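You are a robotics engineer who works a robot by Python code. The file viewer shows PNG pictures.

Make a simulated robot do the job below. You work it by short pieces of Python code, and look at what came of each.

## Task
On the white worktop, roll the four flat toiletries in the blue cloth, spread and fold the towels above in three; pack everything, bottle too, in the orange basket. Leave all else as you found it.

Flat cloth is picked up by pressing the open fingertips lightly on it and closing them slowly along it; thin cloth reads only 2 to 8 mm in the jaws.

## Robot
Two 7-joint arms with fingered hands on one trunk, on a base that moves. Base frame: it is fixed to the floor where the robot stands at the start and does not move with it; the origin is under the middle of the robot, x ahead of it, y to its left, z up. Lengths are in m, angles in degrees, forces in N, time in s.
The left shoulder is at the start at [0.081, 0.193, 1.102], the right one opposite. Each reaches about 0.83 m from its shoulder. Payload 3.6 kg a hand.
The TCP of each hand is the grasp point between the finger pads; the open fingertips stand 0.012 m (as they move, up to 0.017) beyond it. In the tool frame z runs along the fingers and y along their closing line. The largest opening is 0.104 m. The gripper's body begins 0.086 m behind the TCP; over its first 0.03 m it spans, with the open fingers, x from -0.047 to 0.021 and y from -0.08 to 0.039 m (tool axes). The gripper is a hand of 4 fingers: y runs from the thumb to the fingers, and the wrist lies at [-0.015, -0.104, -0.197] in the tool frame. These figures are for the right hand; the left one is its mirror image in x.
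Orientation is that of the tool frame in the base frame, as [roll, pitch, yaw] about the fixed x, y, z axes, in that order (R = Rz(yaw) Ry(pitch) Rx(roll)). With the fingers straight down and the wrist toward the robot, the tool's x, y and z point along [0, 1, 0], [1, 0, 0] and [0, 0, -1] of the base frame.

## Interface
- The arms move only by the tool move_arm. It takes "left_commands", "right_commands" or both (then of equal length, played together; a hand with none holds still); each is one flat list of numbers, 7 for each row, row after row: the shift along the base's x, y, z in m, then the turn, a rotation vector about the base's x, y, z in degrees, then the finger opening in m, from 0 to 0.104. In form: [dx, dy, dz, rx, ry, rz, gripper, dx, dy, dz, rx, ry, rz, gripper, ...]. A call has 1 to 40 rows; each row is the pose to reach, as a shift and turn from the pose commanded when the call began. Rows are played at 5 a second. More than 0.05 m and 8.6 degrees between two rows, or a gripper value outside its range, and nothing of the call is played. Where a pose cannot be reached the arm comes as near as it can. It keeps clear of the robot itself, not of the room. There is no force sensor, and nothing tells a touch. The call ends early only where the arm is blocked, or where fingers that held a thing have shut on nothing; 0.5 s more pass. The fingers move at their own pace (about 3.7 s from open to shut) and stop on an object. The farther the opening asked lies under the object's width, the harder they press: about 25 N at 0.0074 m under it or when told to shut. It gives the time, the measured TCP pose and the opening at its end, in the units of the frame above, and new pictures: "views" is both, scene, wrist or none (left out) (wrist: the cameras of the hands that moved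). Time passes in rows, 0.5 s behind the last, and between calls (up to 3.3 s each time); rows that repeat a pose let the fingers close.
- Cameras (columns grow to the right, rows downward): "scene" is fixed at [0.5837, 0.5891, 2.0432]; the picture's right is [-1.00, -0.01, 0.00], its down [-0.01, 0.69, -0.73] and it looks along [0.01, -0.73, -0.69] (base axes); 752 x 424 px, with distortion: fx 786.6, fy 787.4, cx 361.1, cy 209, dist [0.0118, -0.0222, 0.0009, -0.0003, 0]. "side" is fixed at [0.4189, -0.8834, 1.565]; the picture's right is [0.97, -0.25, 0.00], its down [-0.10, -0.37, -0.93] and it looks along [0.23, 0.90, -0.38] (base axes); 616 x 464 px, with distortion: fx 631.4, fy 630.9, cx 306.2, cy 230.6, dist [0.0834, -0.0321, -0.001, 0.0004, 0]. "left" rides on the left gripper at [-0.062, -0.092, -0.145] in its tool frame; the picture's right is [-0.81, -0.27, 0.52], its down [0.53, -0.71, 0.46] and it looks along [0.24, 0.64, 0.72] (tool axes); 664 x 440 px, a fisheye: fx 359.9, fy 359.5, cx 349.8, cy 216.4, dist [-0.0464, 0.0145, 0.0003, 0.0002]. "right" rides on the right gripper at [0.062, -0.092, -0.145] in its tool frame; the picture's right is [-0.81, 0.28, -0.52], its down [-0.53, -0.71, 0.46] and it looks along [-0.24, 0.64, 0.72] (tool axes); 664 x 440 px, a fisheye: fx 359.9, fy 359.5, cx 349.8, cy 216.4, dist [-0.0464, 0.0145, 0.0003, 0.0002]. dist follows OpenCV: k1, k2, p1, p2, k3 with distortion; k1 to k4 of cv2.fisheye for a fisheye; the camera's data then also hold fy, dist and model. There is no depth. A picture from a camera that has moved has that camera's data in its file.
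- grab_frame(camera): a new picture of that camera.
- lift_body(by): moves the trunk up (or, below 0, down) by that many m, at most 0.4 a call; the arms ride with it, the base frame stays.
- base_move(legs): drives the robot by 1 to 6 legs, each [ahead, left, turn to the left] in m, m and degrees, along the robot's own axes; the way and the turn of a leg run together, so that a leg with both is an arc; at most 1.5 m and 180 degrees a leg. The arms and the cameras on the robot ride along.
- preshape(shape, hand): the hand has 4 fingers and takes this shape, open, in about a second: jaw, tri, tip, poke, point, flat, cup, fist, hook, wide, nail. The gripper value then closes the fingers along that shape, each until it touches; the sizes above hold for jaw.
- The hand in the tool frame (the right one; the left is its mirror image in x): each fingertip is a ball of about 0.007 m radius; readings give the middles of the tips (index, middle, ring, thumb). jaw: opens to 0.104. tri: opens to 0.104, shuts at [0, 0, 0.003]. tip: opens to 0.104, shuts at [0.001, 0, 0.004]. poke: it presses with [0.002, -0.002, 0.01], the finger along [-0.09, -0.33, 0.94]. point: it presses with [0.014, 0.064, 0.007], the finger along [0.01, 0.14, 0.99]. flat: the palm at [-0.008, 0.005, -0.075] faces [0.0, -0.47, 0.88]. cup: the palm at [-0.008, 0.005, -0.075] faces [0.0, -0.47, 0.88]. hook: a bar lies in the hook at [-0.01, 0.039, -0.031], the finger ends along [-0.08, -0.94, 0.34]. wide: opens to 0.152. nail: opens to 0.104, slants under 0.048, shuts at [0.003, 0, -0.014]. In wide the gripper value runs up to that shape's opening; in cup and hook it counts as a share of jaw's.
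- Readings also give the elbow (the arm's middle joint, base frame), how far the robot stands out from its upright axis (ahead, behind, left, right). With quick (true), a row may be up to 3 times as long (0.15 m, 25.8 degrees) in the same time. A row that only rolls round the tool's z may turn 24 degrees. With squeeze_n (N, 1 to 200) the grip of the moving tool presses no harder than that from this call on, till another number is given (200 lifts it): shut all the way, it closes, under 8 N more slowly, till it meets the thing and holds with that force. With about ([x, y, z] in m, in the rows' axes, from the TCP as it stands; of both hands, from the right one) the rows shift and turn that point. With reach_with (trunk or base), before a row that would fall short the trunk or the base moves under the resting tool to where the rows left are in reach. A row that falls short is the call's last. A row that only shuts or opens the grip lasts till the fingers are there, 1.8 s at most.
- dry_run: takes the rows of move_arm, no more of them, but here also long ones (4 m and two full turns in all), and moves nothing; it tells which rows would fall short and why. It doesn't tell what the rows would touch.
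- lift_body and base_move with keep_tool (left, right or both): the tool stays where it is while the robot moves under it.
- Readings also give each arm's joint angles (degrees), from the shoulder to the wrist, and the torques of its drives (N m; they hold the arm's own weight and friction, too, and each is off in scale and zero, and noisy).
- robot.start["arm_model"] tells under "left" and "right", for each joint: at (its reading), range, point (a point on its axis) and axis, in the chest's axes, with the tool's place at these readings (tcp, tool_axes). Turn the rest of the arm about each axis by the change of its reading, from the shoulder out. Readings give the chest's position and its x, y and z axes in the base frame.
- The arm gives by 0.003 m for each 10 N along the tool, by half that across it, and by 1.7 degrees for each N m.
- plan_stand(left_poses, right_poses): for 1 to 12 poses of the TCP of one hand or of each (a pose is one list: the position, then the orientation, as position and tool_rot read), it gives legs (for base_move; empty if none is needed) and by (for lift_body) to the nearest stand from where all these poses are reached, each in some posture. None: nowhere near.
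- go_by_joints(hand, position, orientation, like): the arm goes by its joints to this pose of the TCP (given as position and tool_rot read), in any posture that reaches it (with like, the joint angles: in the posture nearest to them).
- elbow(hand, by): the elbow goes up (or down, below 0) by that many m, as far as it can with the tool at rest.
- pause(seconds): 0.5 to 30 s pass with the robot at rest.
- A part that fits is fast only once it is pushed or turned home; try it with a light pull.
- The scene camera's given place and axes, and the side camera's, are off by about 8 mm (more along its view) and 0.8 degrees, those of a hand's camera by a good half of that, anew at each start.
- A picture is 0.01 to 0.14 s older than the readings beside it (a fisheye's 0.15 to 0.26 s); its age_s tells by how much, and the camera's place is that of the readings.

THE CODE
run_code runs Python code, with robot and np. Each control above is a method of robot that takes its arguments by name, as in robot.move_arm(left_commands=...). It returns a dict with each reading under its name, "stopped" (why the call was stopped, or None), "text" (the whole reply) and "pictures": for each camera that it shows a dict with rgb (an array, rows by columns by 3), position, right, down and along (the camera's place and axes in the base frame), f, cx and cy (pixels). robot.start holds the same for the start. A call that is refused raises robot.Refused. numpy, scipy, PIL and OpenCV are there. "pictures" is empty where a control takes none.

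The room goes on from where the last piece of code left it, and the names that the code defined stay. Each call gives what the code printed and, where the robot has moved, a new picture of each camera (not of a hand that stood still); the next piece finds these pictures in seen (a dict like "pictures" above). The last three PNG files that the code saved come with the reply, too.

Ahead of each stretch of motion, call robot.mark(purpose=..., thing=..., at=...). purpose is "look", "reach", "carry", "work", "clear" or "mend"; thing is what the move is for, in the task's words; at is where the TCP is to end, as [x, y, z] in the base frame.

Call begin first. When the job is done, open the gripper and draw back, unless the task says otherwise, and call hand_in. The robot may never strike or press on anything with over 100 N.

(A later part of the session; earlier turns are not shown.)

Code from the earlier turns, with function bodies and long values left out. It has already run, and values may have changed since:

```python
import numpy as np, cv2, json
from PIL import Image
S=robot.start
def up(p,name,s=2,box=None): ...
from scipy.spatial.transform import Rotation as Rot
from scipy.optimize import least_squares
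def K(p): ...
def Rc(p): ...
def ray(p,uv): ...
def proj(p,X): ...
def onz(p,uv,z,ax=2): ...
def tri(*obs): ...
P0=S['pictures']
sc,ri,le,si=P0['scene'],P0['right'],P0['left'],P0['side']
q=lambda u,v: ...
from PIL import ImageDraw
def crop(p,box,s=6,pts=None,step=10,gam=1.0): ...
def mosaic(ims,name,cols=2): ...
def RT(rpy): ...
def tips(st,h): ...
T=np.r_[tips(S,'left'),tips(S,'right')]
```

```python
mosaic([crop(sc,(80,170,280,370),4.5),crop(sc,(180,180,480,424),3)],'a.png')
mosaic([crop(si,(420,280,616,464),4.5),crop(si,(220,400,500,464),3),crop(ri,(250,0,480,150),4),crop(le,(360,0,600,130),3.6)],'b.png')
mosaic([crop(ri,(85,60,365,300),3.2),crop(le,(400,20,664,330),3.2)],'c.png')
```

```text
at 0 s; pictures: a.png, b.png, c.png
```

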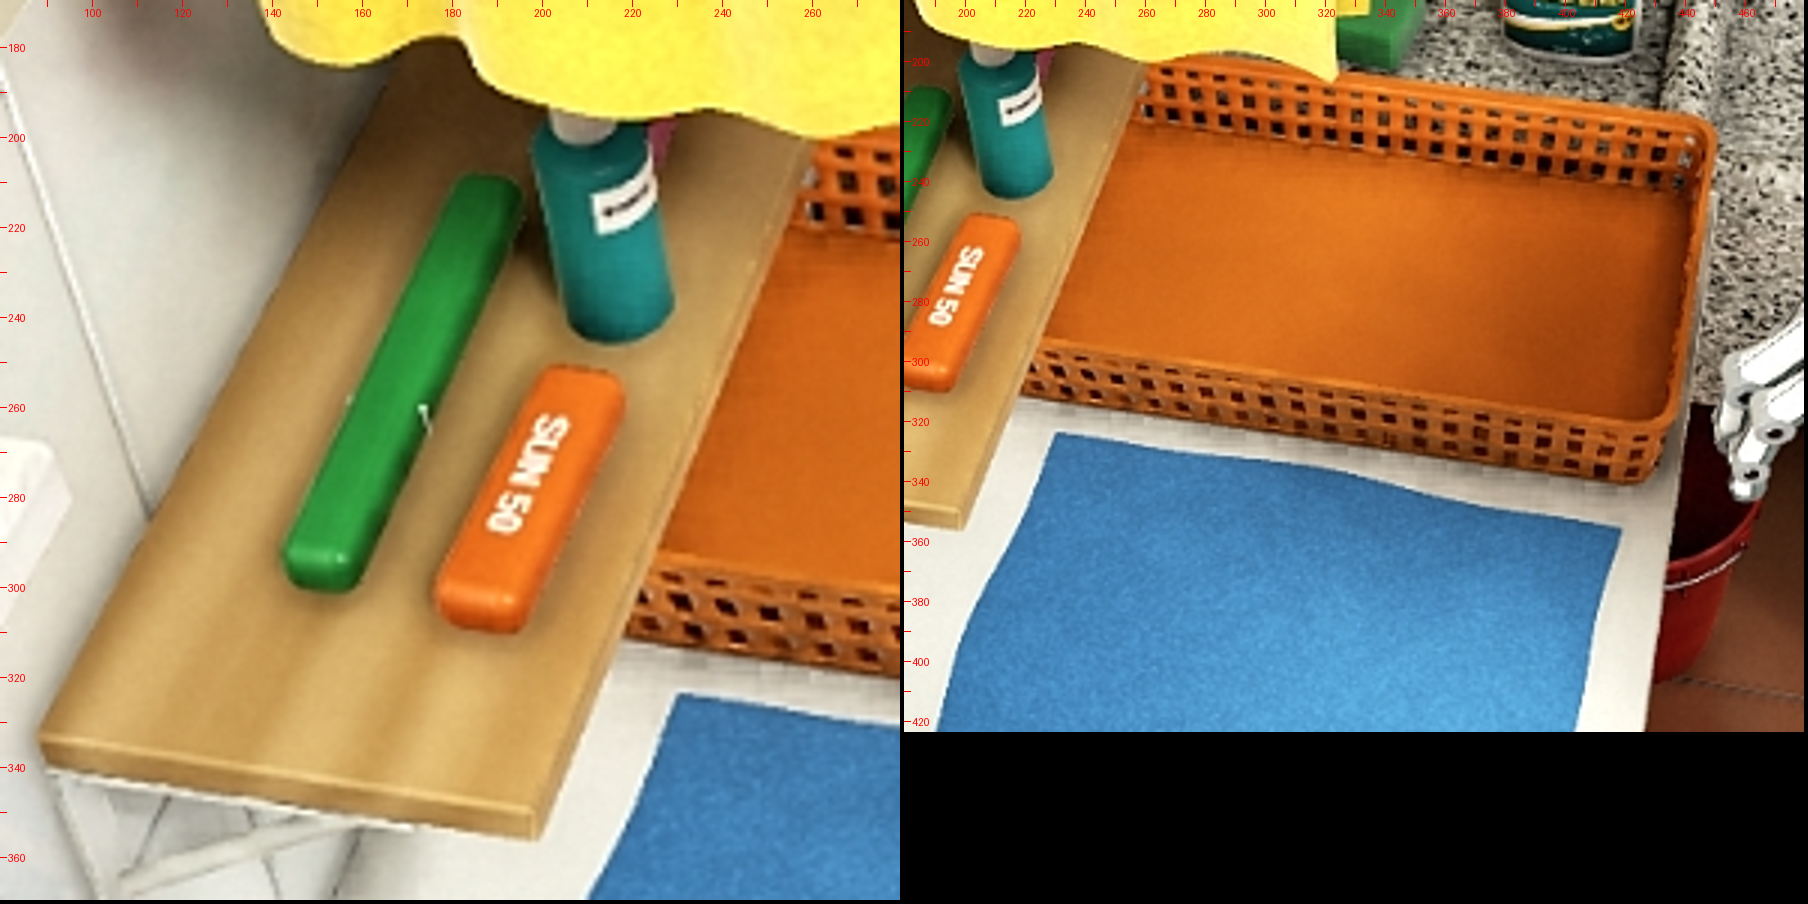

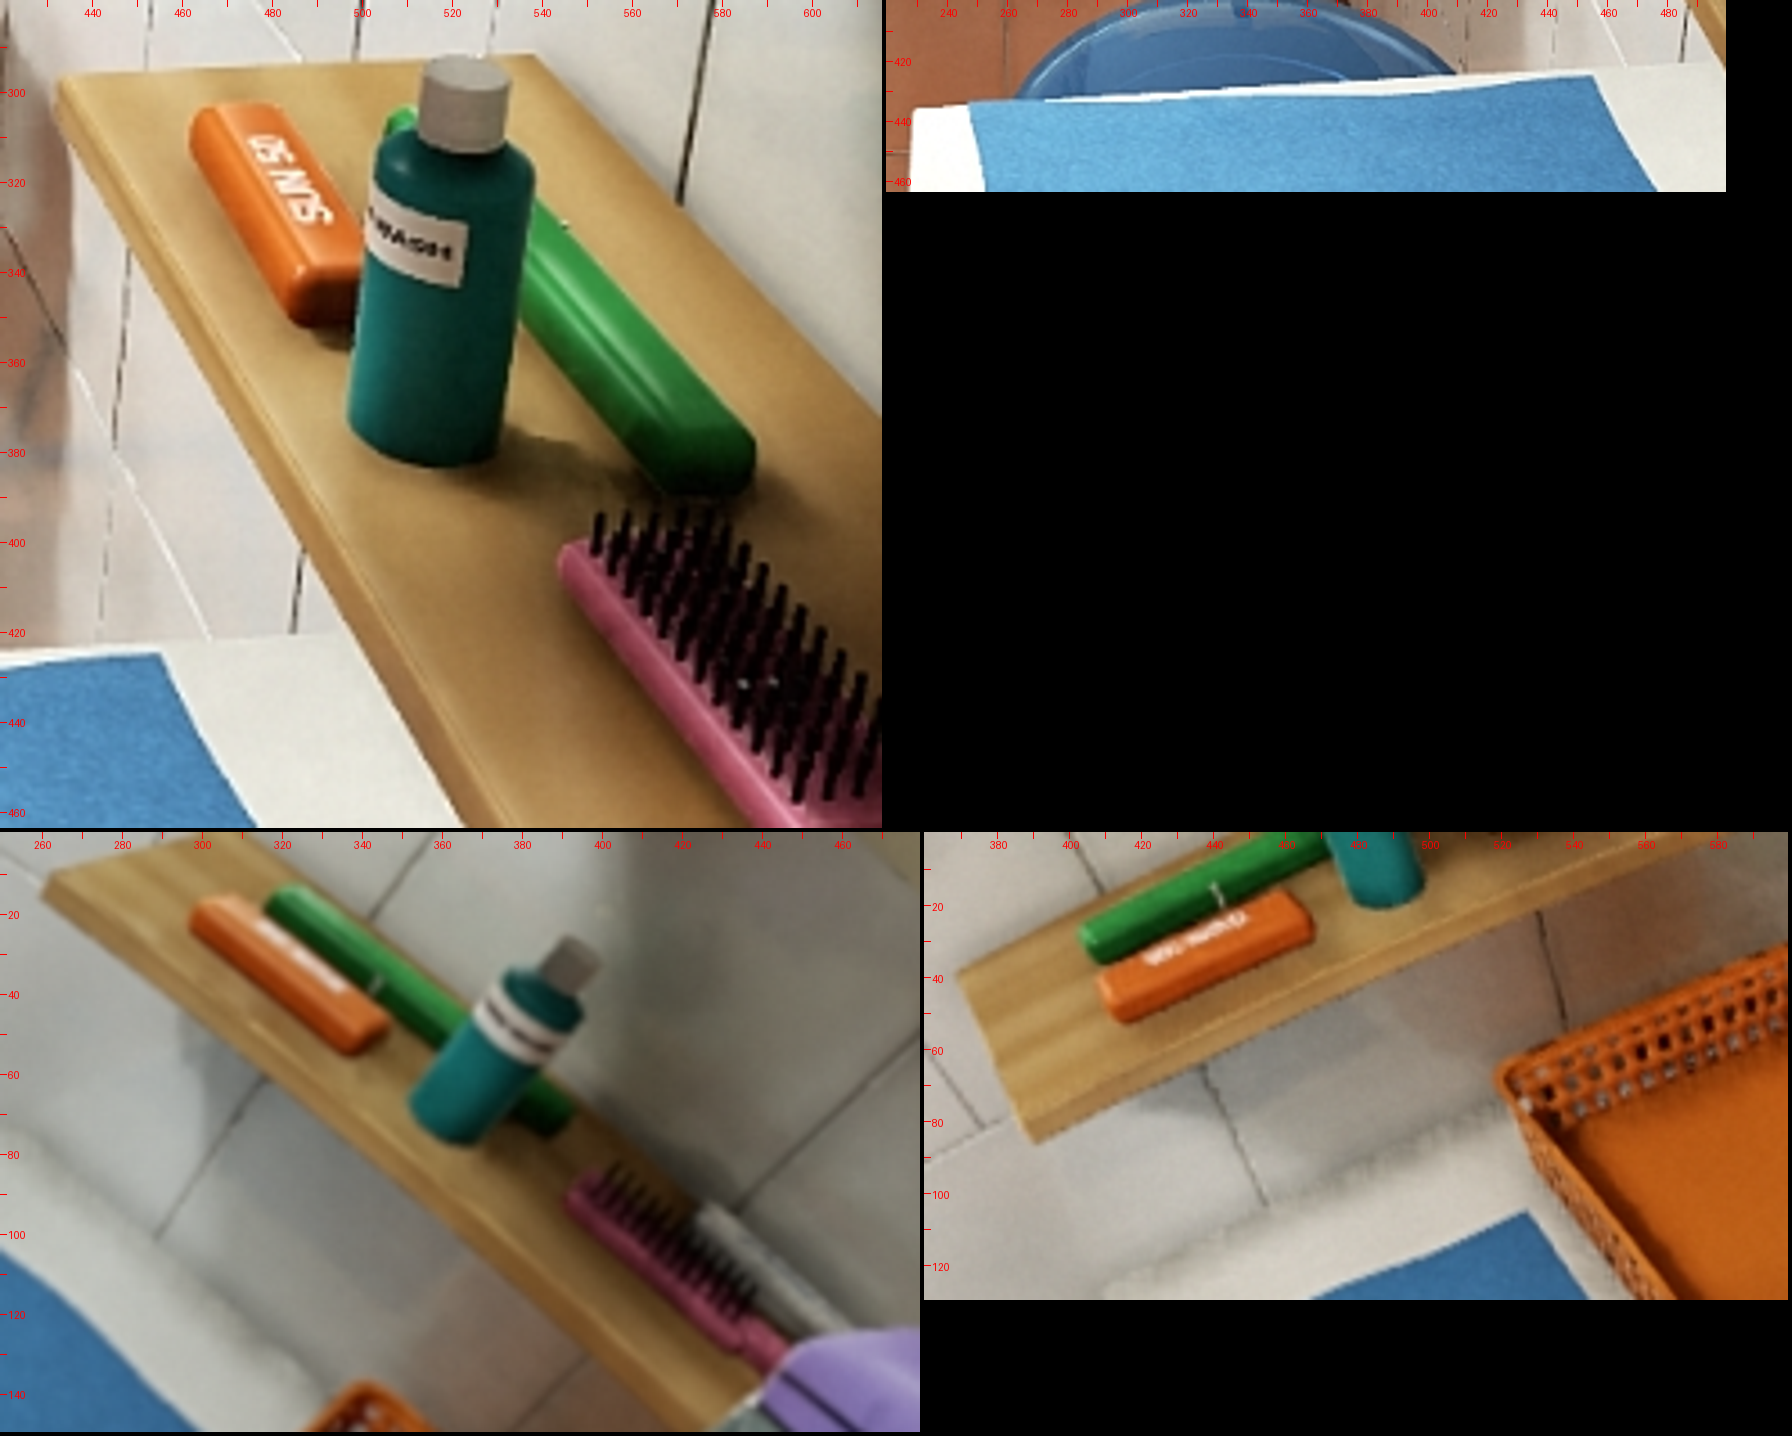

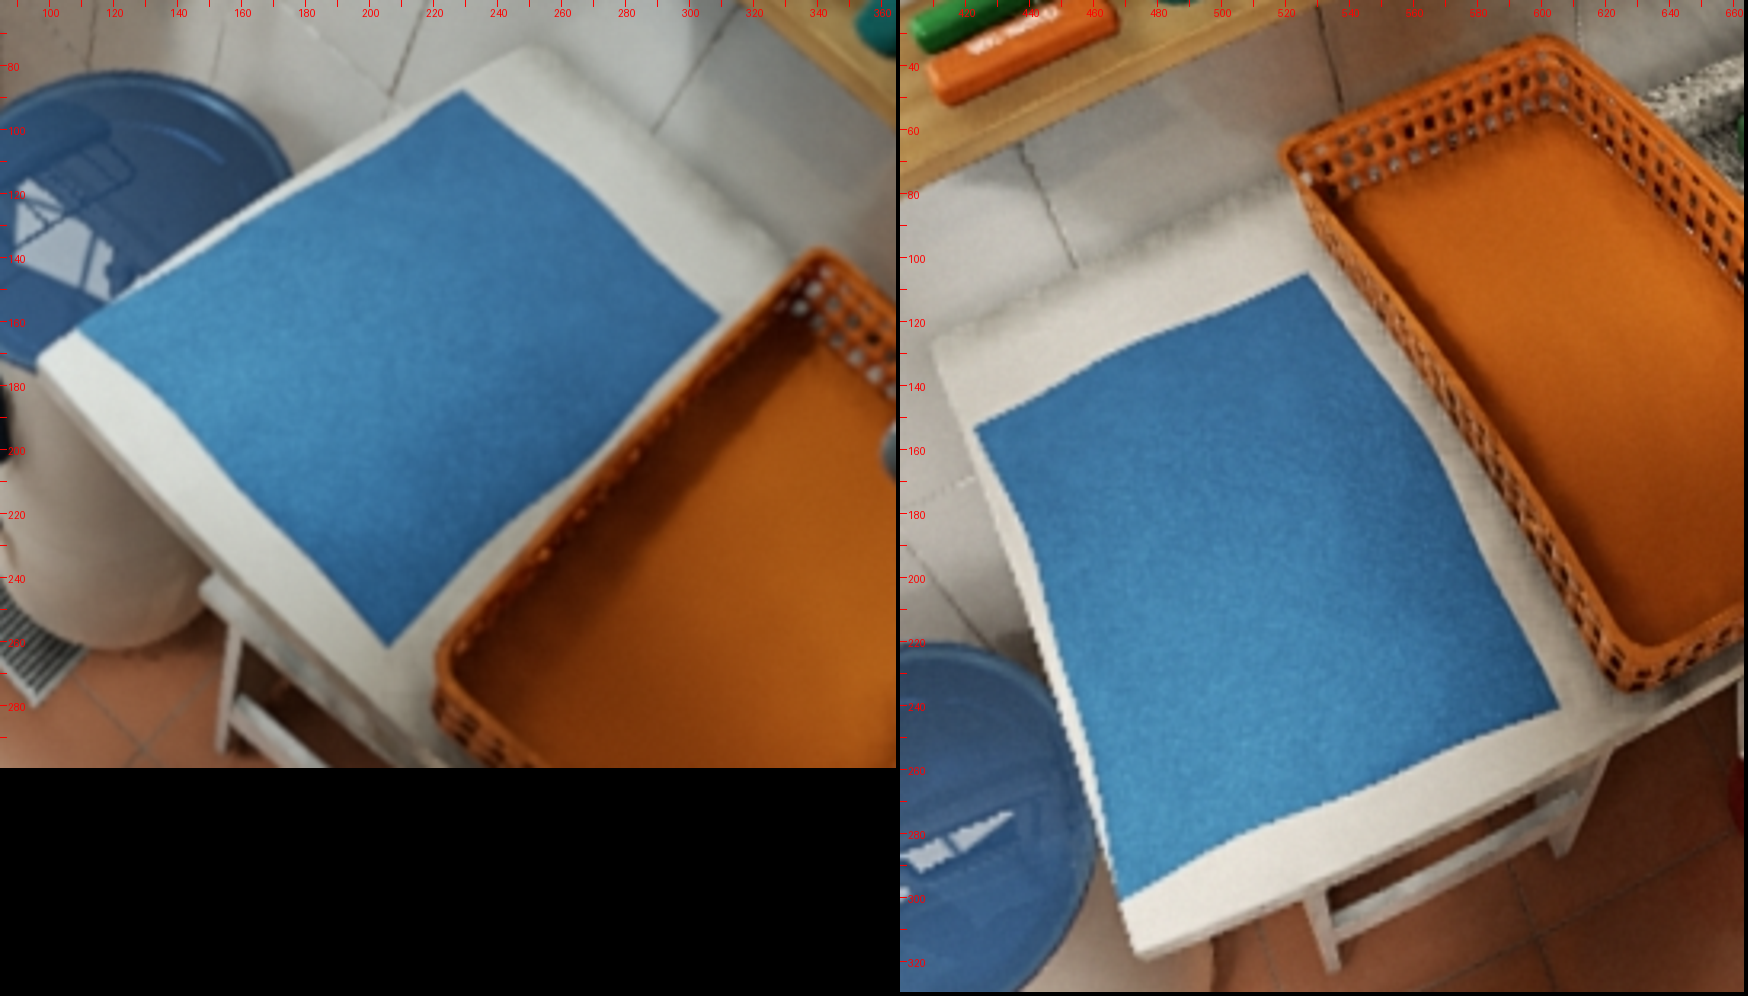

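```python
for k in P0: P0[k]['name']=k
CORR={k:np.zeros(6) for k in P0}
def cal(p,name=None,c=None):
    name=name or p['name']; c=CORR[name] if c is None else c
    R=Rc(p); R2=R@Rot.from_rotvec(np.radians(c[3:])).as_matrix()
    o=dict(p); o['position']=np.array(p['position'])+R@c[:3]; o['right'],o['down'],o['along']=R2.T; o['name']=name; return o
# known points
KN=[(sc,T[3],(561,323.5),1.5),(sc,T[2],(461,341.5),1.5),(sc,T[7],(574,141.5),1.5),(sc,T[4],(496,143.5),1.5),
(si,T[3],(104.5,185),1.5),(si,T[0],(190,180.5),1.5),(si,T[6],(135,330),1.5),
(le,T[0],(328.5,202),2),(le,T[1],(307,216.5),2),(le,T[3],(383,395.5),4),(ri,T[4],(370,202),2),(ri,T[5],(392.5,217.5),2),(ri,T[7],(316,396),4)]
LM={'cFR':[(sc,(230.3,323.3)),(ri,(310,158.3)),(le,(526.5,104.7))],
'cNR':[(sc,(418.7,355.7)),(ri,(205.7,261.7)),(le,(605.7,241))],
'cFL':[(si,(455,424.7)),(ri,(229,87.5)),(le,(422.5,153.3))],
'cNL':[(si,(247.3,433.6)),(ri,(108.5,162)),(le,(468,301))],
'tNL':[(si,(228.5,435.7)),(ri,(96.5,170)),(le,(473,315))],
'sNLb':[(sc,(199.3,356)),(si,(431,304.5)),(ri,(259.5,15.5)),(le,(390,86.3))],
'sNLt':[(sc,(198.5,349.5)),(si,(432,296.5)),(ri,(262.5,10))],
'sFLt':[(sc,(88.5,332.5)),(si,(538,291.8)),(le,(368.5,38.5))],
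'cap':[(si,(523.3,295.5)),(ri,(395.5,29.5))],
'sun':[(sc,(197,275)),(si,(484,319.5)),(ri,(325.5,30)),(le,(435,29))],
'gmark':[(sc,(173.5,260.5)),(ri,(344,35.5)),(le,(440.5,14.5))],
}
PLANE=[['cFR','cNR','cFL','cNL','tNL'],['sNLt','sFLt']]
KZ={}
def bundle():
    names=list(CORR); L=list(LM)
    x0=np.r_[np.concatenate([CORR[n] for n in names]),np.concatenate([tri(*[(cal(p),uv) for p,uv in LM[l]])[0] for l in L])]
    def f(x):
        C={n:x[6*i:6*i+6] for i,n in enumerate(names)}; X={l:x[24+3*i:27+3*i] for i,l in enumerate(L)}; r=[]
        for n in names:
            r+=list(C[n]/(np.array([.006,.006,.012,.6,.6,.6]) if n in('scene','side') else np.array([.003,.003,.005,.35,.35,.35])))
        for p,Xk,uv,s in KN: r+=list((proj(cal(p,c=C[p['name']]),Xk)[0]-uv)/s)
        for l in L:
            for p,uv in LM[l]: r+=list((proj(cal(p,c=C[p['name']]),X[l])[0]-uv)/0.8)
        for g in PLANE:
            z=np.array([X[l][2] for l in g]); r+=list((z-z.mean())/0.0015)
        for l,z in KZ.items(): r.append((X[l][2]-z)/0.001)
        return np.array(r)
    s=least_squares(f,x0,loss='soft_l1')
    for i,n in enumerate(names): CORR[n]=s.x[6*i:6*i+6].copy(); print(n,CORR[n])
    X={l:s.x[24+3*i:27+3*i] for i,l in enumerate(L)}
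    for l in L: print(l,X[l],[np.round(np.linalg.norm(proj(cal(p),X[l])[0]-uv),1) for p,uv in LM[l]])
    print([np.round(np.linalg.norm(proj(cal(p),Xk)[0]-uv),1) for p,Xk,uv,_ in KN])
    return X
X=bundle()
```

```text
scene [-0.0026 -0.0022  0.0082 -0.807  -0.0777  0.2946]
right [-0.0013  0.0014  0.      0.2442  0.0738 -0.3534]
left [ 0.0018 -0.0007  0.0027 -0.2585  0.424   0.0789]
side [-0.0042  0.001  -0.0069  0.8151  0.4458  0.3975]
cFR [ 0.8489 -0.3406  0.8415] [np.float64(0.4), np.float64(0.5), np.float64(0.2)]
cNR [ 0.4933 -0.2692  0.841 ] [np.float64(0.2), np.float64(0.1), np.float64(0.3)]
cFL [ 0.8995 -0.0727  0.8409] [np.float64(0.3), np.float64(0.4), np.float64(0.1)]
cNL [ 0.5443 -0.0008  0.8408] [np.float64(0.3), np.float64(0.4), np.float64(0.3)]
tNL [0.5143 0.0035 0.8412] [np.float64(0.9), np.float64(0.8), np.float64(1.0)]
sNLb [ 0.8306 -0.0873  1.0947] [np.float64(0.1), np.float64(0.3), np.float64(0.7), np.float64(0.2)]
sNLt [ 0.8301 -0.0885  1.1092] [np.float64(0.2), np.float64(0.1), np.float64(0.3)]
sFLt [ 0.9957 -0.1172  1.1096] [np.float64(0.1), np.float64(0.2), np.float64(0.1)]
cap [ 0.8317 -0.3095  1.2211] [np.float64(0.1), np.float64(0.2)]
sun [ 0.8481 -0.2092  1.1326] [np.float64(0.2), np.float64(0.4), np.float64(1.1), np.float64(0.3)]
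gmark [ 0.8904 -0.2428  1.1275] [np.float64(0.2), np.float64(0.7), np.float64(0.5)]
[np.float64(1.0), np.float64(0.4), np.float64(0.6), np.float64(0.9), np.float64(0.3), np.float64(0.6), np.float64(0.9), np.float64(0.7), np.float64(0.6), np.float64(1.6), np.float64(1.9), np.float64(1.2), np.float64(2.5)]
at 0 s; pictures: none, as the robot has not moved
```

```python
csc,cri,cle,csi=[cal(p) for p in (sc,ri,le,si)]
a=onz(csc,(198.5,349.5),1.11);b=onz(csc,(259,202),1.11); print(a,b,np.degrees(np.arctan2(-(a-b)[0],(a-b)[1])))
a=onz(csc,(426,423),.84);b=onz(csc,(441,316),.84); print(a,b,np.degrees(np.arctan2(-(a-b)[0],(a-b)[1])))
YAW=-9.8; O=np.array([0.5143,0.0035,0]); RW=Rot.from_euler('z',YAW,degrees=True).as_matrix()
def W(x): return np.array(x,float)@RW.T+O   # room->base
def U(x): return (np.array(x,float)-O)@RW   # base->room
def ortho(p,z,ur=(-.1,.6),vr=(-.9,.1),res=.001,grid=.05,gam=1):
    us=np.arange(ur[1],ur[0],-res);vs=np.arange(vr[1],vr[0],-res)
    V,Uu=np.meshgrid(vs,us);P=W(np.c_[Uu.ravel(),V.ravel(),np.full(V.size,z)])
    c=(P-np.array(p['position']))@Rc(p)
    if p['model']=='fisheye': uv=proj(p,P)
    else:
        x=c[:,0]/c[:,2];y=c[:,1]/c[:,2];k=p['dist'];r2=x*x+y*y;f=1+k[0]*r2+k[1]*r2*r2
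        uv=np.c_[p['cx']+p['f']*(x*f+2*k[2]*x*y+k[3]*(r2+2*x*x)),p['cy']+p['fy']*(y*f+k[2]*(r2+2*y*y)+2*k[3]*x*y)]; uv[(c[:,2]<0)|(r2>1)]=-10
    uv=uv.astype(np.float32).reshape(V.shape+(2,))
    rgb=(255*(p['rgb']/255.)**gam).astype(np.uint8)
    im=Image.fromarray(cv2.remap(rgb,uv[...,0],uv[...,1],cv2.INTER_CUBIC)); d=ImageDraw.Draw(im,'RGBA')
    for u in np.arange(np.ceil(ur[0]/grid)*grid,ur[1],grid):
        y=(ur[1]-u)/res; d.line([0,y,im.width,y],fill=(0,0,0,60)); d.text((2,y-11),'%.2f'%u,fill=(255,0,0))
    for v in np.arange(np.ceil(vr[0]/grid)*grid,vr[1],grid):
        x=(vr[1]-v)/res; d.line([x,0,x,im.height],fill=(0,0,0,60)); d.text((x+2,2),'%.2f'%v,fill=(255,0,0))
    return im
mosaic([ortho(c,.84,vr=(-.8,.1)) for c in (csc,cri,cle)],'a.png')
mosaic([ortho(c,1.125,ur=(.25,.55),vr=(-.65,.05),res=.0008) for c in (csc,cri,cle,csi)],'b.png')
for l in X: print(l,U(X[l]))
for c in (csc,csi,cri,cle): print(U(c['position']))
print('robot',U([0,0,0]))
```

```text
[ 0.8297 -0.0874  1.11  ] [ 0.7743 -0.394   1.11  ] -10.247017239530543
[ 0.4873 -0.1317  0.84  ] [ 0.4468 -0.3619  0.84  ] -9.969853800398472
cFR [ 0.3883 -0.2822  0.8415]
cNR [ 0.0257 -0.2723  0.841 ]
cFL [ 0.3925 -0.0095  0.8409]
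cNL [0.0303 0.0009 0.8408]
tNL [0.     0.     0.8412]
sNLb [ 0.3272 -0.0356  1.0947]
sNLt [ 0.3268 -0.0369  1.1092]
sFLt [ 0.4949 -0.037   1.1096]
cap [ 0.3661 -0.2544  1.2211]
sun [ 0.3651 -0.1528  1.1326]
gmark [ 0.4126 -0.1787  1.1275]
[-0.0273  0.582   2.0392]
[ 0.0522 -0.8966  1.5667]
[-0.2181 -0.3328  1.4244]
[-0.1711 -0.0871  1.4464]
robot [-0.5062 -0.091   0.    ]
at 0 s; pictures: a.png, b.png
```

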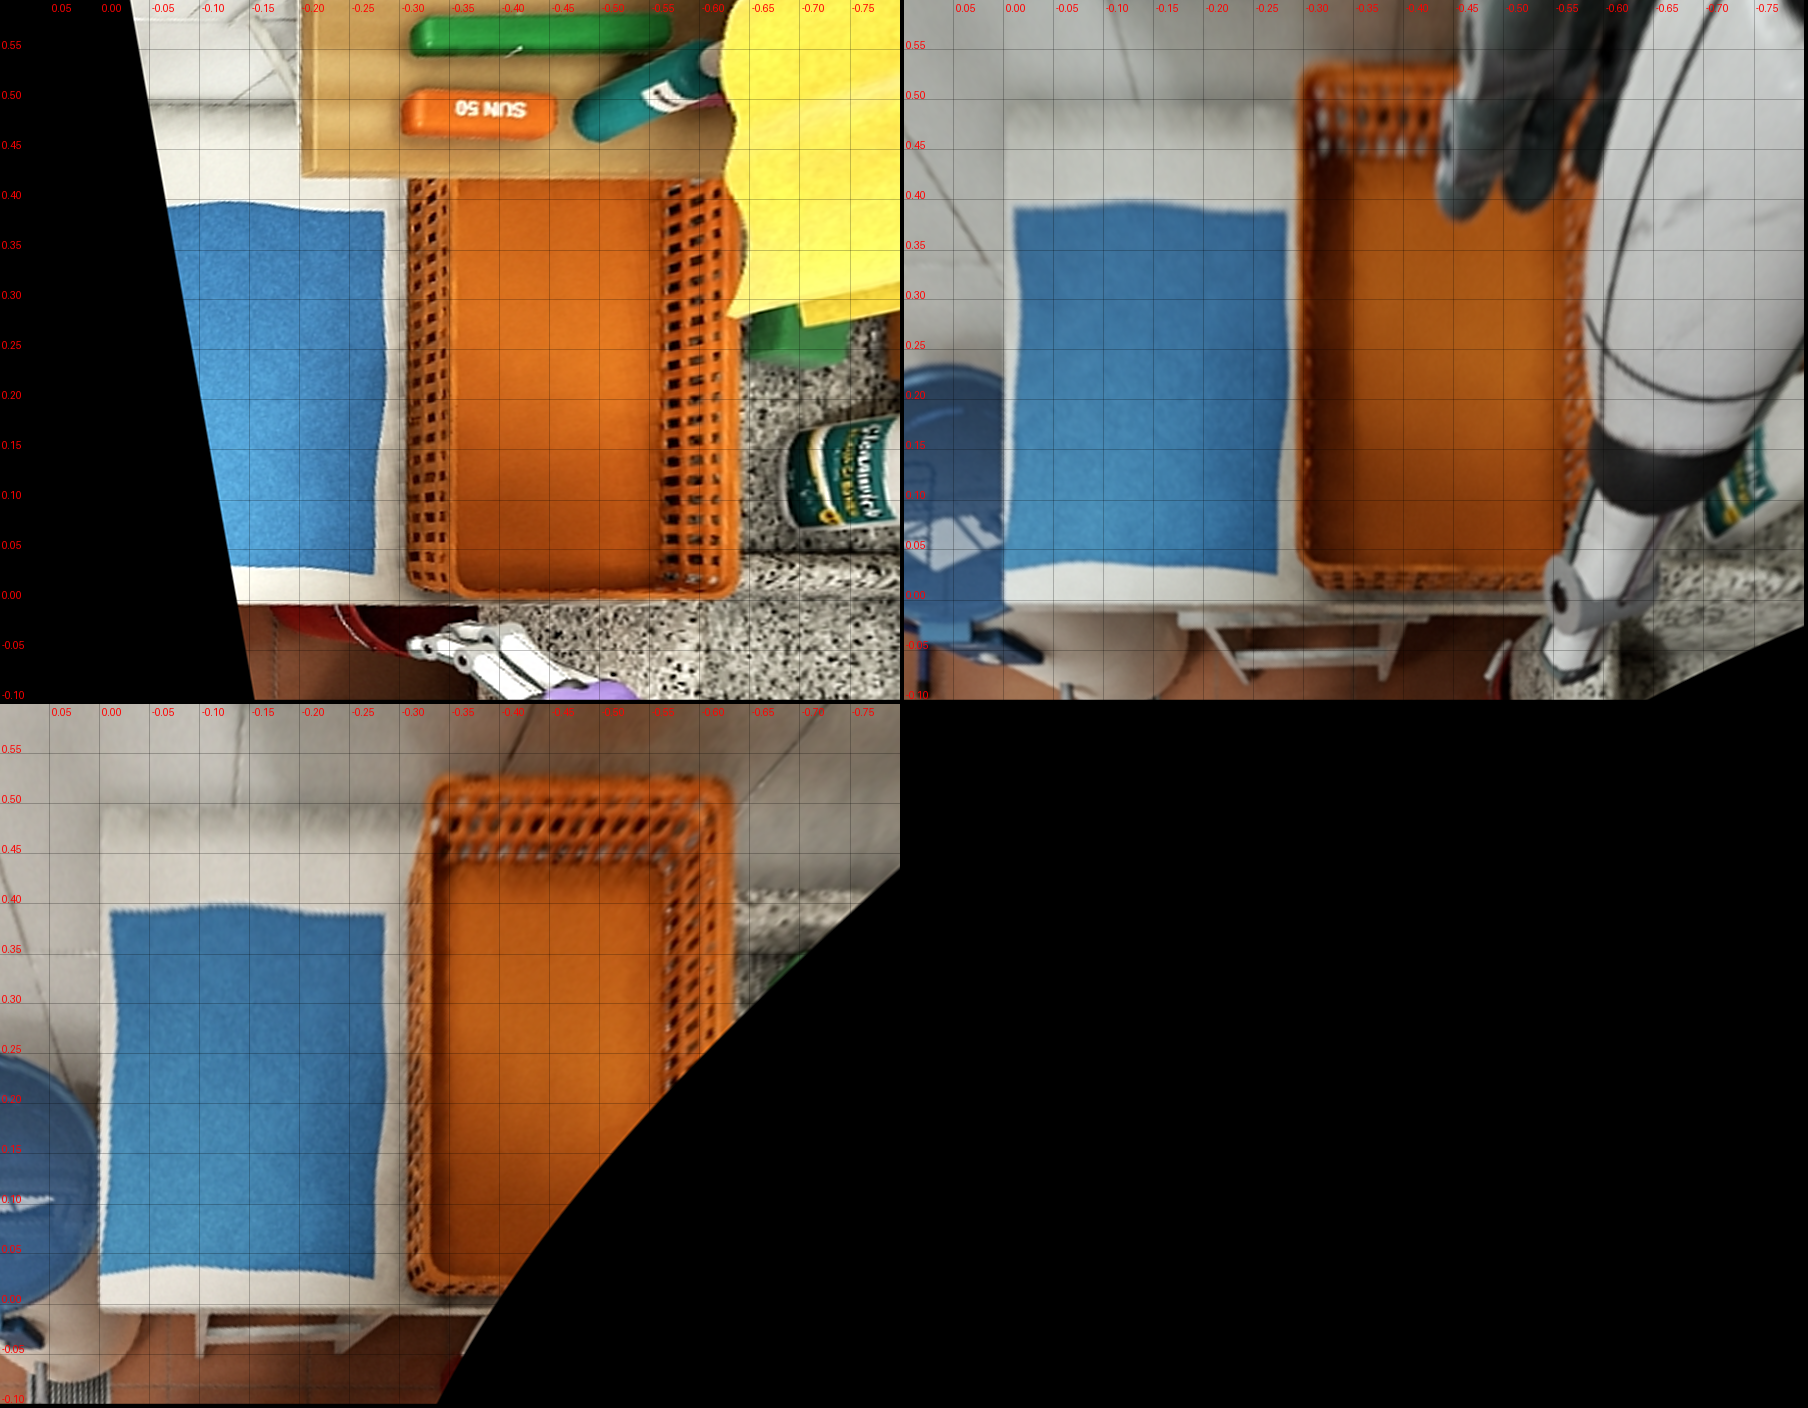

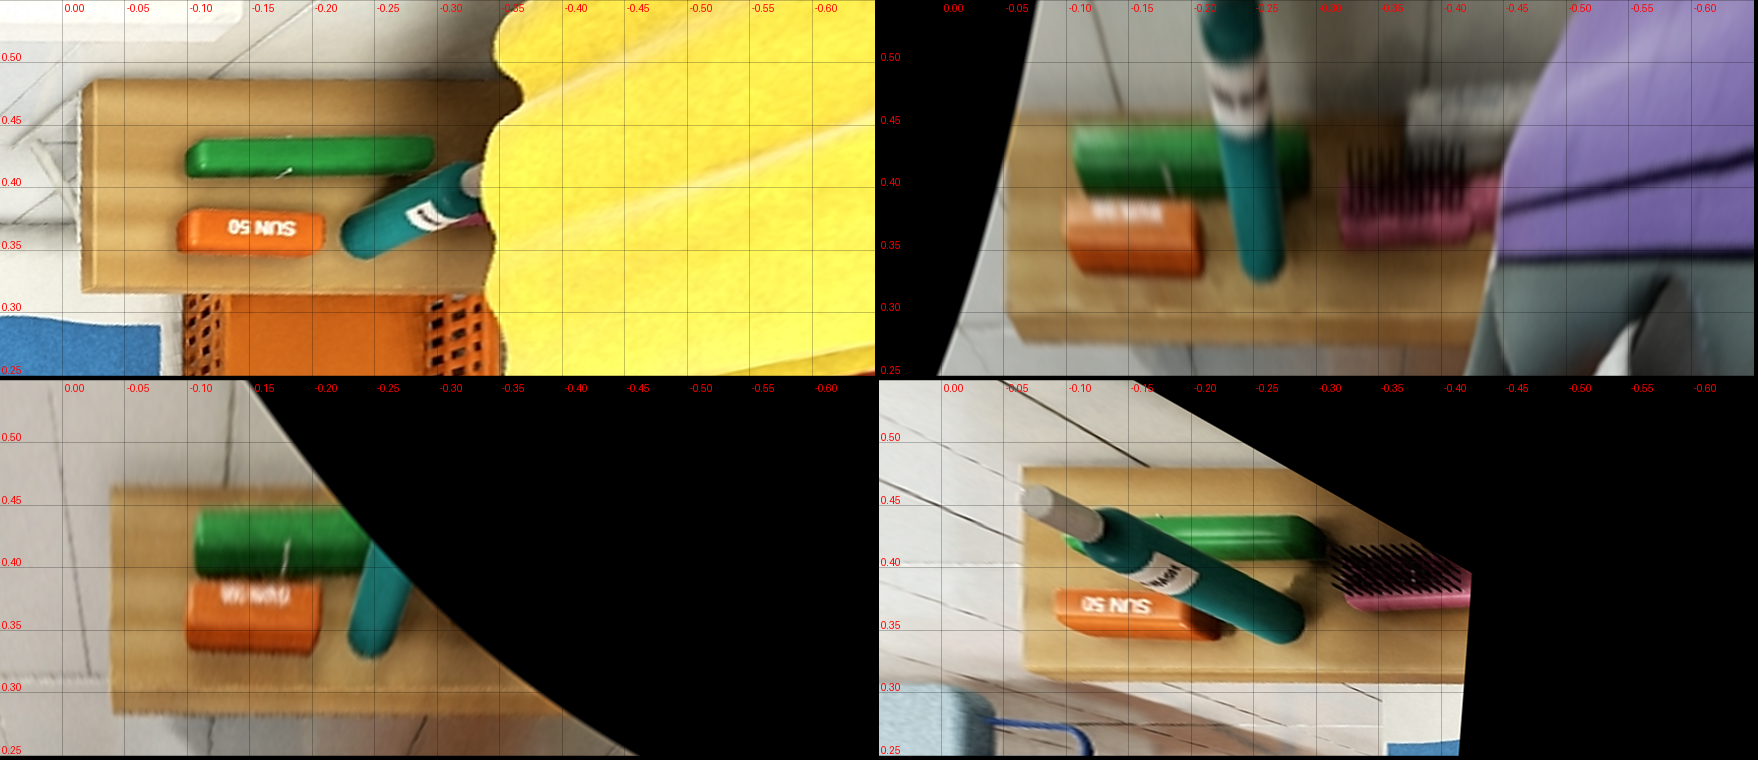

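```python
mosaic([crop(sc,(0,0,400,220),3.2),crop(si,(290,0,400,270),3.2,gam=.6)],'a.png')
mosaic([crop(ri,(530,0,664,140),5,gam=.6),crop(si,(340,0,616,270),3,gam=.5)],'b.png')
```

```text
at 0 s; pictures: a.png, b.png
```

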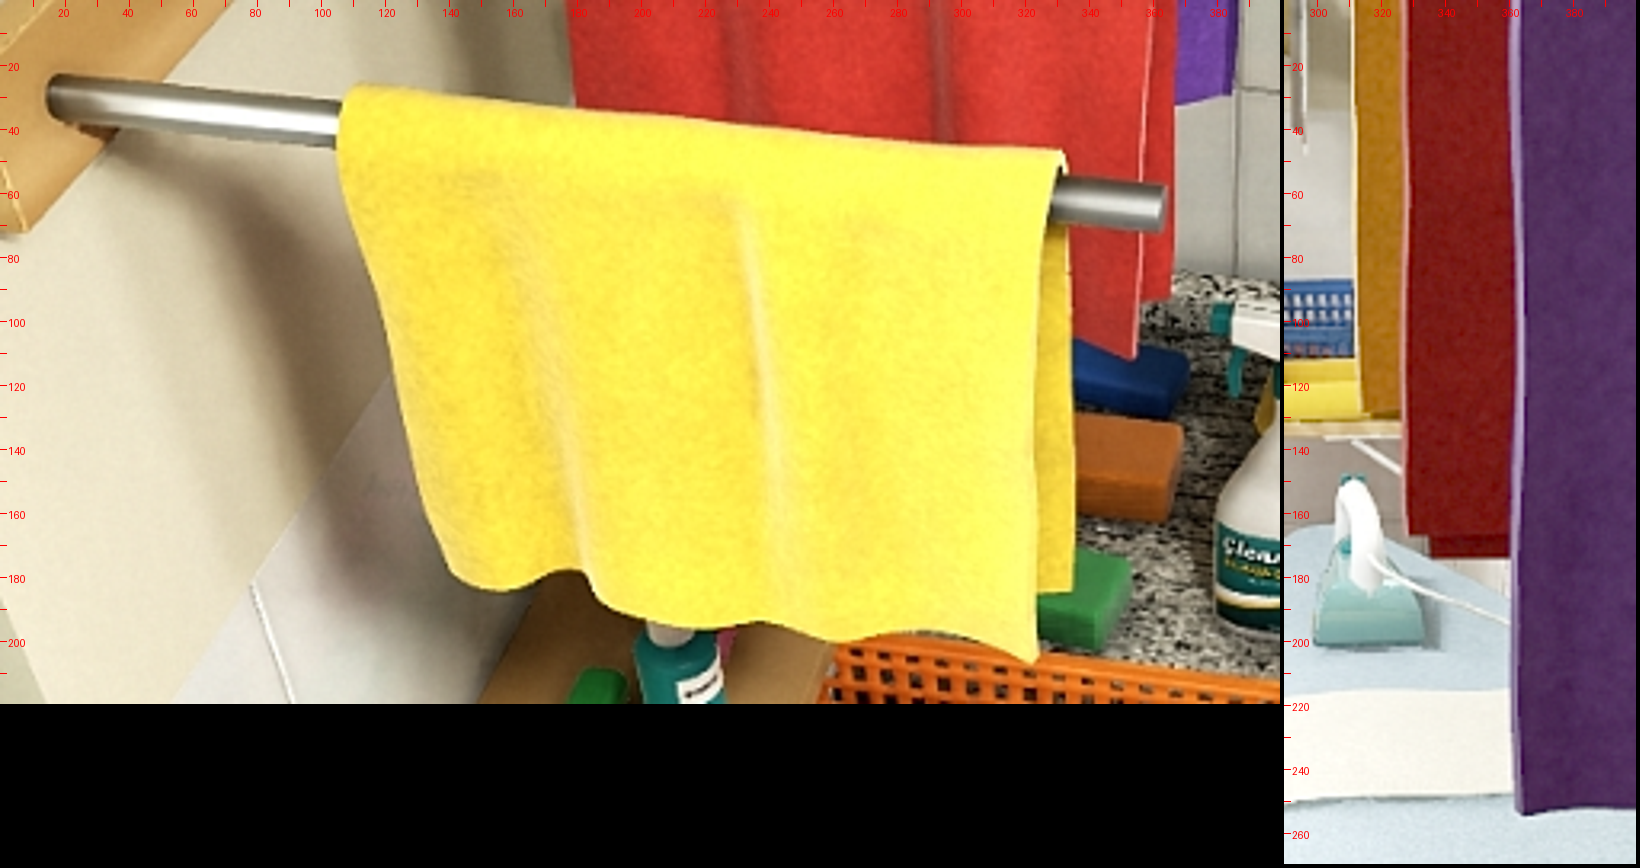

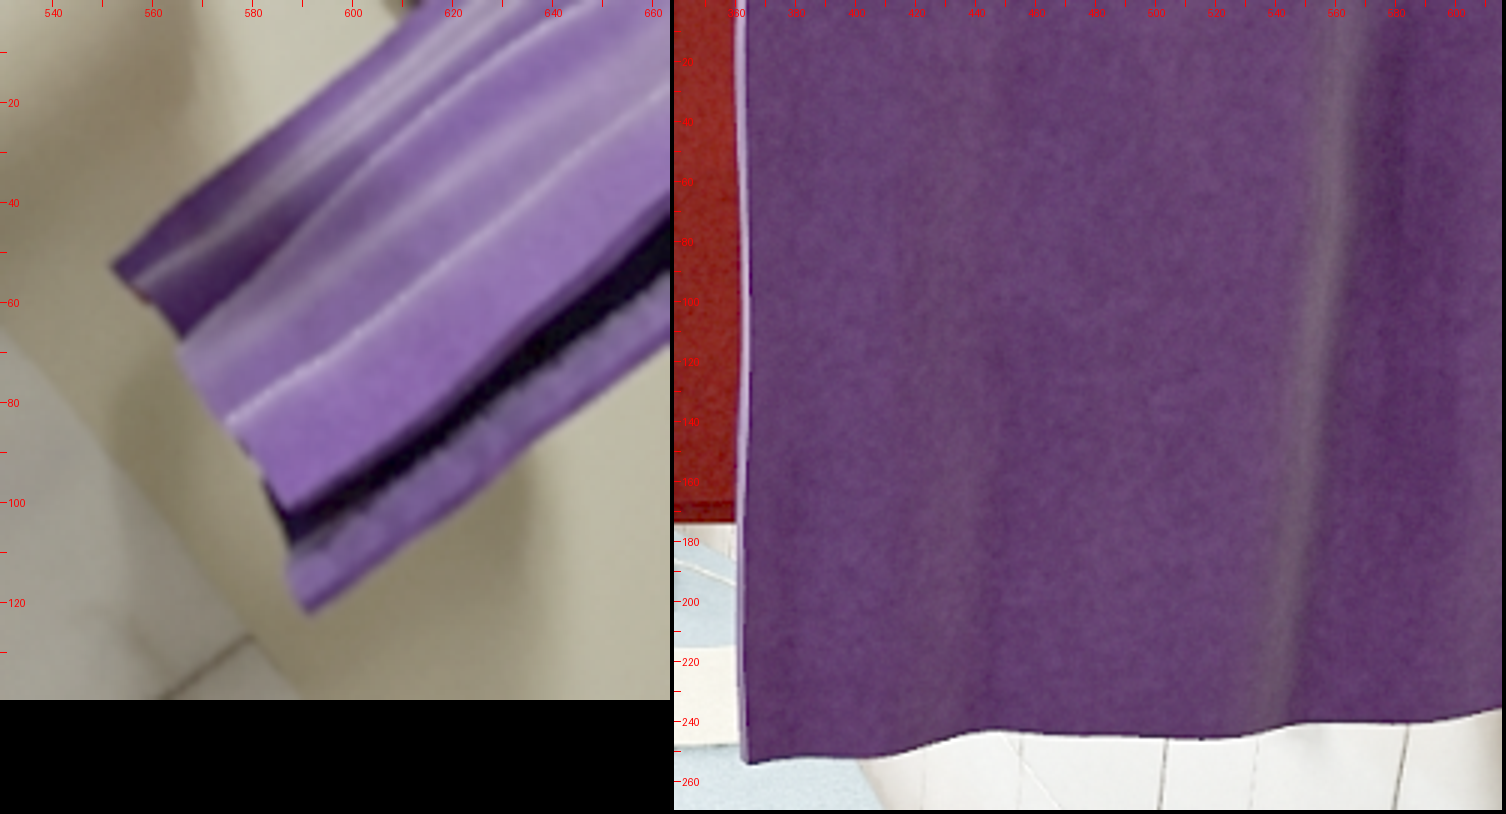

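```python
def T3(*o):
    x,e=tri(*o); return U(x),e
def onU(p,uv,val,ax):
    o,d=ray(p,uv); o=U(o); d=d@RW; return o+d*(val-o[ax])/d[ax]
print('yellow R corner',T3((csc,(334.5,184.5)),(csi,(314,128.5))))
print('red R corner',T3((csc,(365,92.5)),(csi,(328,166.5))))
print('red L corner',T3((csc,(354,111.5)),(csi,(335,173.5))))
print('purple R',T3((cri,(591,122)),(csi,(363,254))))
print('purple R',T3((csc,(384,29)),(csi,(363,254))),T3((csc,(384,29)),(cri,(591,122))),T3((csc,(384,29)),(cri,(588,102))))
print('rod root',onU(csc,(17,30),0.475,0),onU(csc,(17,30),0.495,0))
for v in (-0.06,-.08,-.1,-.12,-.14):
    print(v,'root',onU(csc,(17,30),v,1),'end',onU(csc,(362,64.5),v,1),'tw0',onU(csc,(108,36),v,1),'tw1',onU(csc,(330,54),v,1),'hem',onU(csc,(323,206),v+.025,1),onU(csc,(141,179),v+.02,1))
```

```text
yellow R corner (array([ 0.1343, -0.109 ,  1.3943]), array([0.0001, 0.0001]))
red R corner (array([ 0.1293, -0.2974,  1.3977]), array([0.0007, 0.0007]))
red L corner (array([ 0.1401, -0.2716,  1.3827]), array([0.0008, 0.0008]))
purple R (array([ 0.1305, -0.487 ,  1.3862]), array([0.0007, 0.0007]))
purple R (array([ 0.132 , -0.4851,  1.385 ]), array([0.0013, 0.0013])) (array([ 0.1333, -0.4872,  1.3855]), array([0.0012, 0.0012])) (array([ 0.1305, -0.4675,  1.3968]), array([0.0004, 0.0004]))
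rod root [ 0.475  -0.0866  1.5866] [ 0.495  -0.1132  1.5686]
-0.06 root [ 0.455  -0.06    1.6046] end [ 0.0905 -0.06    1.6041] tw0 [ 0.3538 -0.06    1.6082] tw1 [ 0.1223 -0.06    1.6126] hem [ 0.131  -0.035   1.4286] [ 0.3476 -0.04    1.431 ]
-0.08 root [ 0.47   -0.08    1.5911] end [ 0.0941 -0.08    1.5905] tw0 [ 0.3656 -0.08    1.5947] tw1 [ 0.1269 -0.08    1.5993] hem [ 0.1362 -0.055   1.4088] [ 0.3596 -0.06    1.4115]
-0.1 root [ 0.4851 -0.1     1.5775] end [ 0.0978 -0.1     1.577 ] tw0 [ 0.3775 -0.1     1.5813] tw1 [ 0.1316 -0.1     1.586 ] hem [ 0.1413 -0.075   1.389 ] [ 0.3717 -0.08    1.3919]
-0.12 root [ 0.5001 -0.12    1.564 ] end [ 0.1015 -0.12    1.5634] tw0 [ 0.3894 -0.12    1.5679] tw1 [ 0.1362 -0.12    1.5727] hem [ 0.1464 -0.095   1.3692] [ 0.3837 -0.1     1.3724]
-0.14 root [ 0.5151 -0.14    1.5505] end [ 0.1051 -0.14    1.5498] tw0 [ 0.4012 -0.14    1.5544] tw1 [ 0.1409 -0.14    1.5594] hem [ 0.1516 -0.115   1.3494] [ 0.3958 -0.12    1.3528]
at 0 s; pictures: none, as the robot has not moved
```

```python
AM=S['arm_model']
def rotm(a,t):
    a=np.array(a)/np.linalg.norm(a); Kx=np.array([[0,-a[2],a[1]],[a[2],0,-a[0]],[-a[1],a[0],0]]); return np.eye(3)+np.sin(t)*Kx+(1-np.cos(t))*Kx@Kx
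def fk(h,q):
    m=AM[h]; R=np.eye(3); t=np.zeros(3); pts=[];axs=[]
    for i in range(7):
        p=np.array(m['point'][i]); a=np.array(m['axis'][i]); pts.append(R@p+t); axs.append(R@a)
        Ri=rotm(a,np.radians(q[i]-m['at'][i])); t=R@(p-Ri@p)+t; R=R@Ri
    return R@np.array(m['tcp'])+t,R@np.array(m['tool_axes']).T,np.array(pts),np.array(axs)
for h in ('left','right'):
    p,R,pts,ax=fk(h,[0,0,0,0,0,0,0]); print(h,p,'\n',R,'\n',pts,'\n',ax)
def rpy(Rr): return Rot.from_matrix(RW@Rr).as_euler('xyz',degrees=True).tolist()
def Rz(a): return rotm([0,0,1],np.radians(a))
def Ry(a): return rotm([0,1,0],np.radians(a))
def Rx(a): return rotm([1,0,0],np.radians(a))
RD=np.array([[0,1,0],[1,0,0],[0,0,-1.]])
def DN(tilt=0,yaw=0,lean=0): return Rz(yaw)@Ry(-tilt)@Rx(lean)@RD   # tilt>0: fingers point ahead
def pose(p,R): return W(p).tolist()+rpy(R)
r=robot.plan_stand(left_poses=[pose([.364,-.153,1.122],DN(10)),pose([.425,-.19,1.122],DN(10)),pose([.05,-.03,.85],DN()),pose([.4,-.03,.85],DN(15))],right_poses=[pose([.39,-.38,1.122],DN(10)),pose([.445,-.44,1.122],DN(10)),pose([.05,-.25,.85],DN()),pose([.4,-.25,.85],DN(15))])
print(r)
r=robot.dry_run(left_commands=[0.1,-0.1,-0.1,0,0,0,.1, 0.3,-0.2,-0.15,0,-10,-10,.05,0.43,-0.22,-0.18,0,-10,-10,.05]);print(r)
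for z in (.8,.85,.9): print(z,U(onz(csc,(445,247),z)),U(onz(csc,(590,262),z)),U(onz(cri,(300,375),z)))
print(T3((csc,(443,314)),(cri,(283,380))))
for uv in [(0,325),(30,390),(88,410),(50,380),(85,385)]: print([U(onz(cri,uv,z)) for z in (0.05,.15)])
```

```text
left [-0.0155  0.1777 -0.8203] 
 [[ 0.0001  0.7985 -0.602 ]
 [ 1.     -0.0001  0.0001]
 [-0.     -0.602  -0.7985]] 
 [[ 0.02    0.1246  0.    ]
 [ 0.02    0.1926  0.    ]
 [ 0.02    0.1926 -0.0936]
 [ 0.0492  0.1926 -0.312 ]
 [ 0.0199  0.1927 -0.4041]
 [ 0.0198  0.1926 -0.5999]
 [ 0.0198  0.1926 -0.6548]] 
 [[ 0.     -1.      0.    ]
 [ 1.      0.     -0.0001]
 [ 0.0001  0.      1.    ]
 [ 0.     -1.      0.    ]
 [ 0.0001 -0.      1.    ]
 [-0.     -1.      0.    ]
 [ 0.0002 -0.      1.    ]]
right [-0.0154 -0.1776 -0.8203] 
 [[ 0.0001  0.7986 -0.6019]
 [ 1.     -0.0001  0.    ]
 [-0.     -0.6019 -0.7986]] 
 [[ 0.02   -0.1246  0.    ]
 [ 0.02   -0.1926  0.    ]
 [ 0.02   -0.1926 -0.0936]
 [ 0.0491 -0.1925 -0.3121]
 [ 0.02   -0.1925 -0.4042]
 [ 0.02   -0.1926 -0.6   ]
 [ 0.02   -0.1926 -0.655 ]] 
 [[ 0.     -1.      0.    ]
 [-1.      0.      0.    ]
 [-0.     -0.     -1.    ]
 [ 0.     -1.     -0.    ]
 [-0.0001  0.     -1.    ]
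 [-0.0001 -1.      0.    ]
 [-0.0001 -0.     -1.    ]]
{'stopped': None, 'text': 'legs: [[0.225, -0.3, 0.0]]\nby: 0.1', 'legs': [[0.225, -0.3, 0.0]], 'by': 0.1, 'pictures': {}}
{'stopped': None, 'text': 'left hand would fall short: row 2, 3 (row 2: joint 2 at its end (1 is at the shoulder); short by 0.08 m and 5.0 degrees; no clear posture reaches the last pose from here; it does with the base 0.3 m ahead and 0.0 to the left; with reach_with the robot looks for a place from which the rows are in reach)\nleft fingertips at the last pose, as now bent (base frame): [[0.906, -0.226, 1.13], [0.91, -0.209, 1.129], [0.913, -0.192, 1.133], [0.793, -0.2, 1.111]]', 'left hand would fall short': 'row 2, 3 (row 2: joint 2 at its end (1 is at the shoulder); short by 0.08 m and 5.0 degrees; no clear posture reaches the last pose from here; it does with the base 0.3 m ahead and 0.0 to the left; with reach_with the robot looks for a place from which the rows are in reach)', 'left fingertips at the last pose, as now bent (base frame)': [[0.906, -0.226, 1.13], [0.91, -0.209, 1.129], [0.913, -0.192, 1.133], [0.793, -0.2, 1.111]], 'pictures': {}}
0.8 [ 0.008  -0.5914  0.8   ] [-0.2977 -0.6017  0.8   ] [-0.018  -0.5345  0.8   ]
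0.85 [ 0.0065 -0.544   0.85  ] [-0.2868 -0.554   0.85  ] [-0.034  -0.5183  0.85  ]
0.9 [ 0.0051 -0.4967  0.9   ] [-0.2759 -0.5062  0.9   ] [-0.0501 -0.5022  0.9   ]
(array([ 0.0007, -0.5623,  0.613 ]), array([0.0054, 0.0054]))
[array([-0.4625,  0.2548,  0.05  ]), array([-0.4447,  0.2121,  0.15  ])]
[array([-0.5418,  0.0073,  0.05  ]), array([-0.5182, -0.0175,  0.15  ])]
[array([-0.428 , -0.2015,  0.05  ]), array([-0.4127, -0.211 ,  0.15  ])]
[array([-0.4498, -0.0287,  0.05  ]), array([-0.433 , -0.0509,  0.15  ])]
[array([-0.3609, -0.1397,  0.05  ]), array([-0.3505, -0.1537,  0.15  ])]
at 0 s; pictures: scene, side
```

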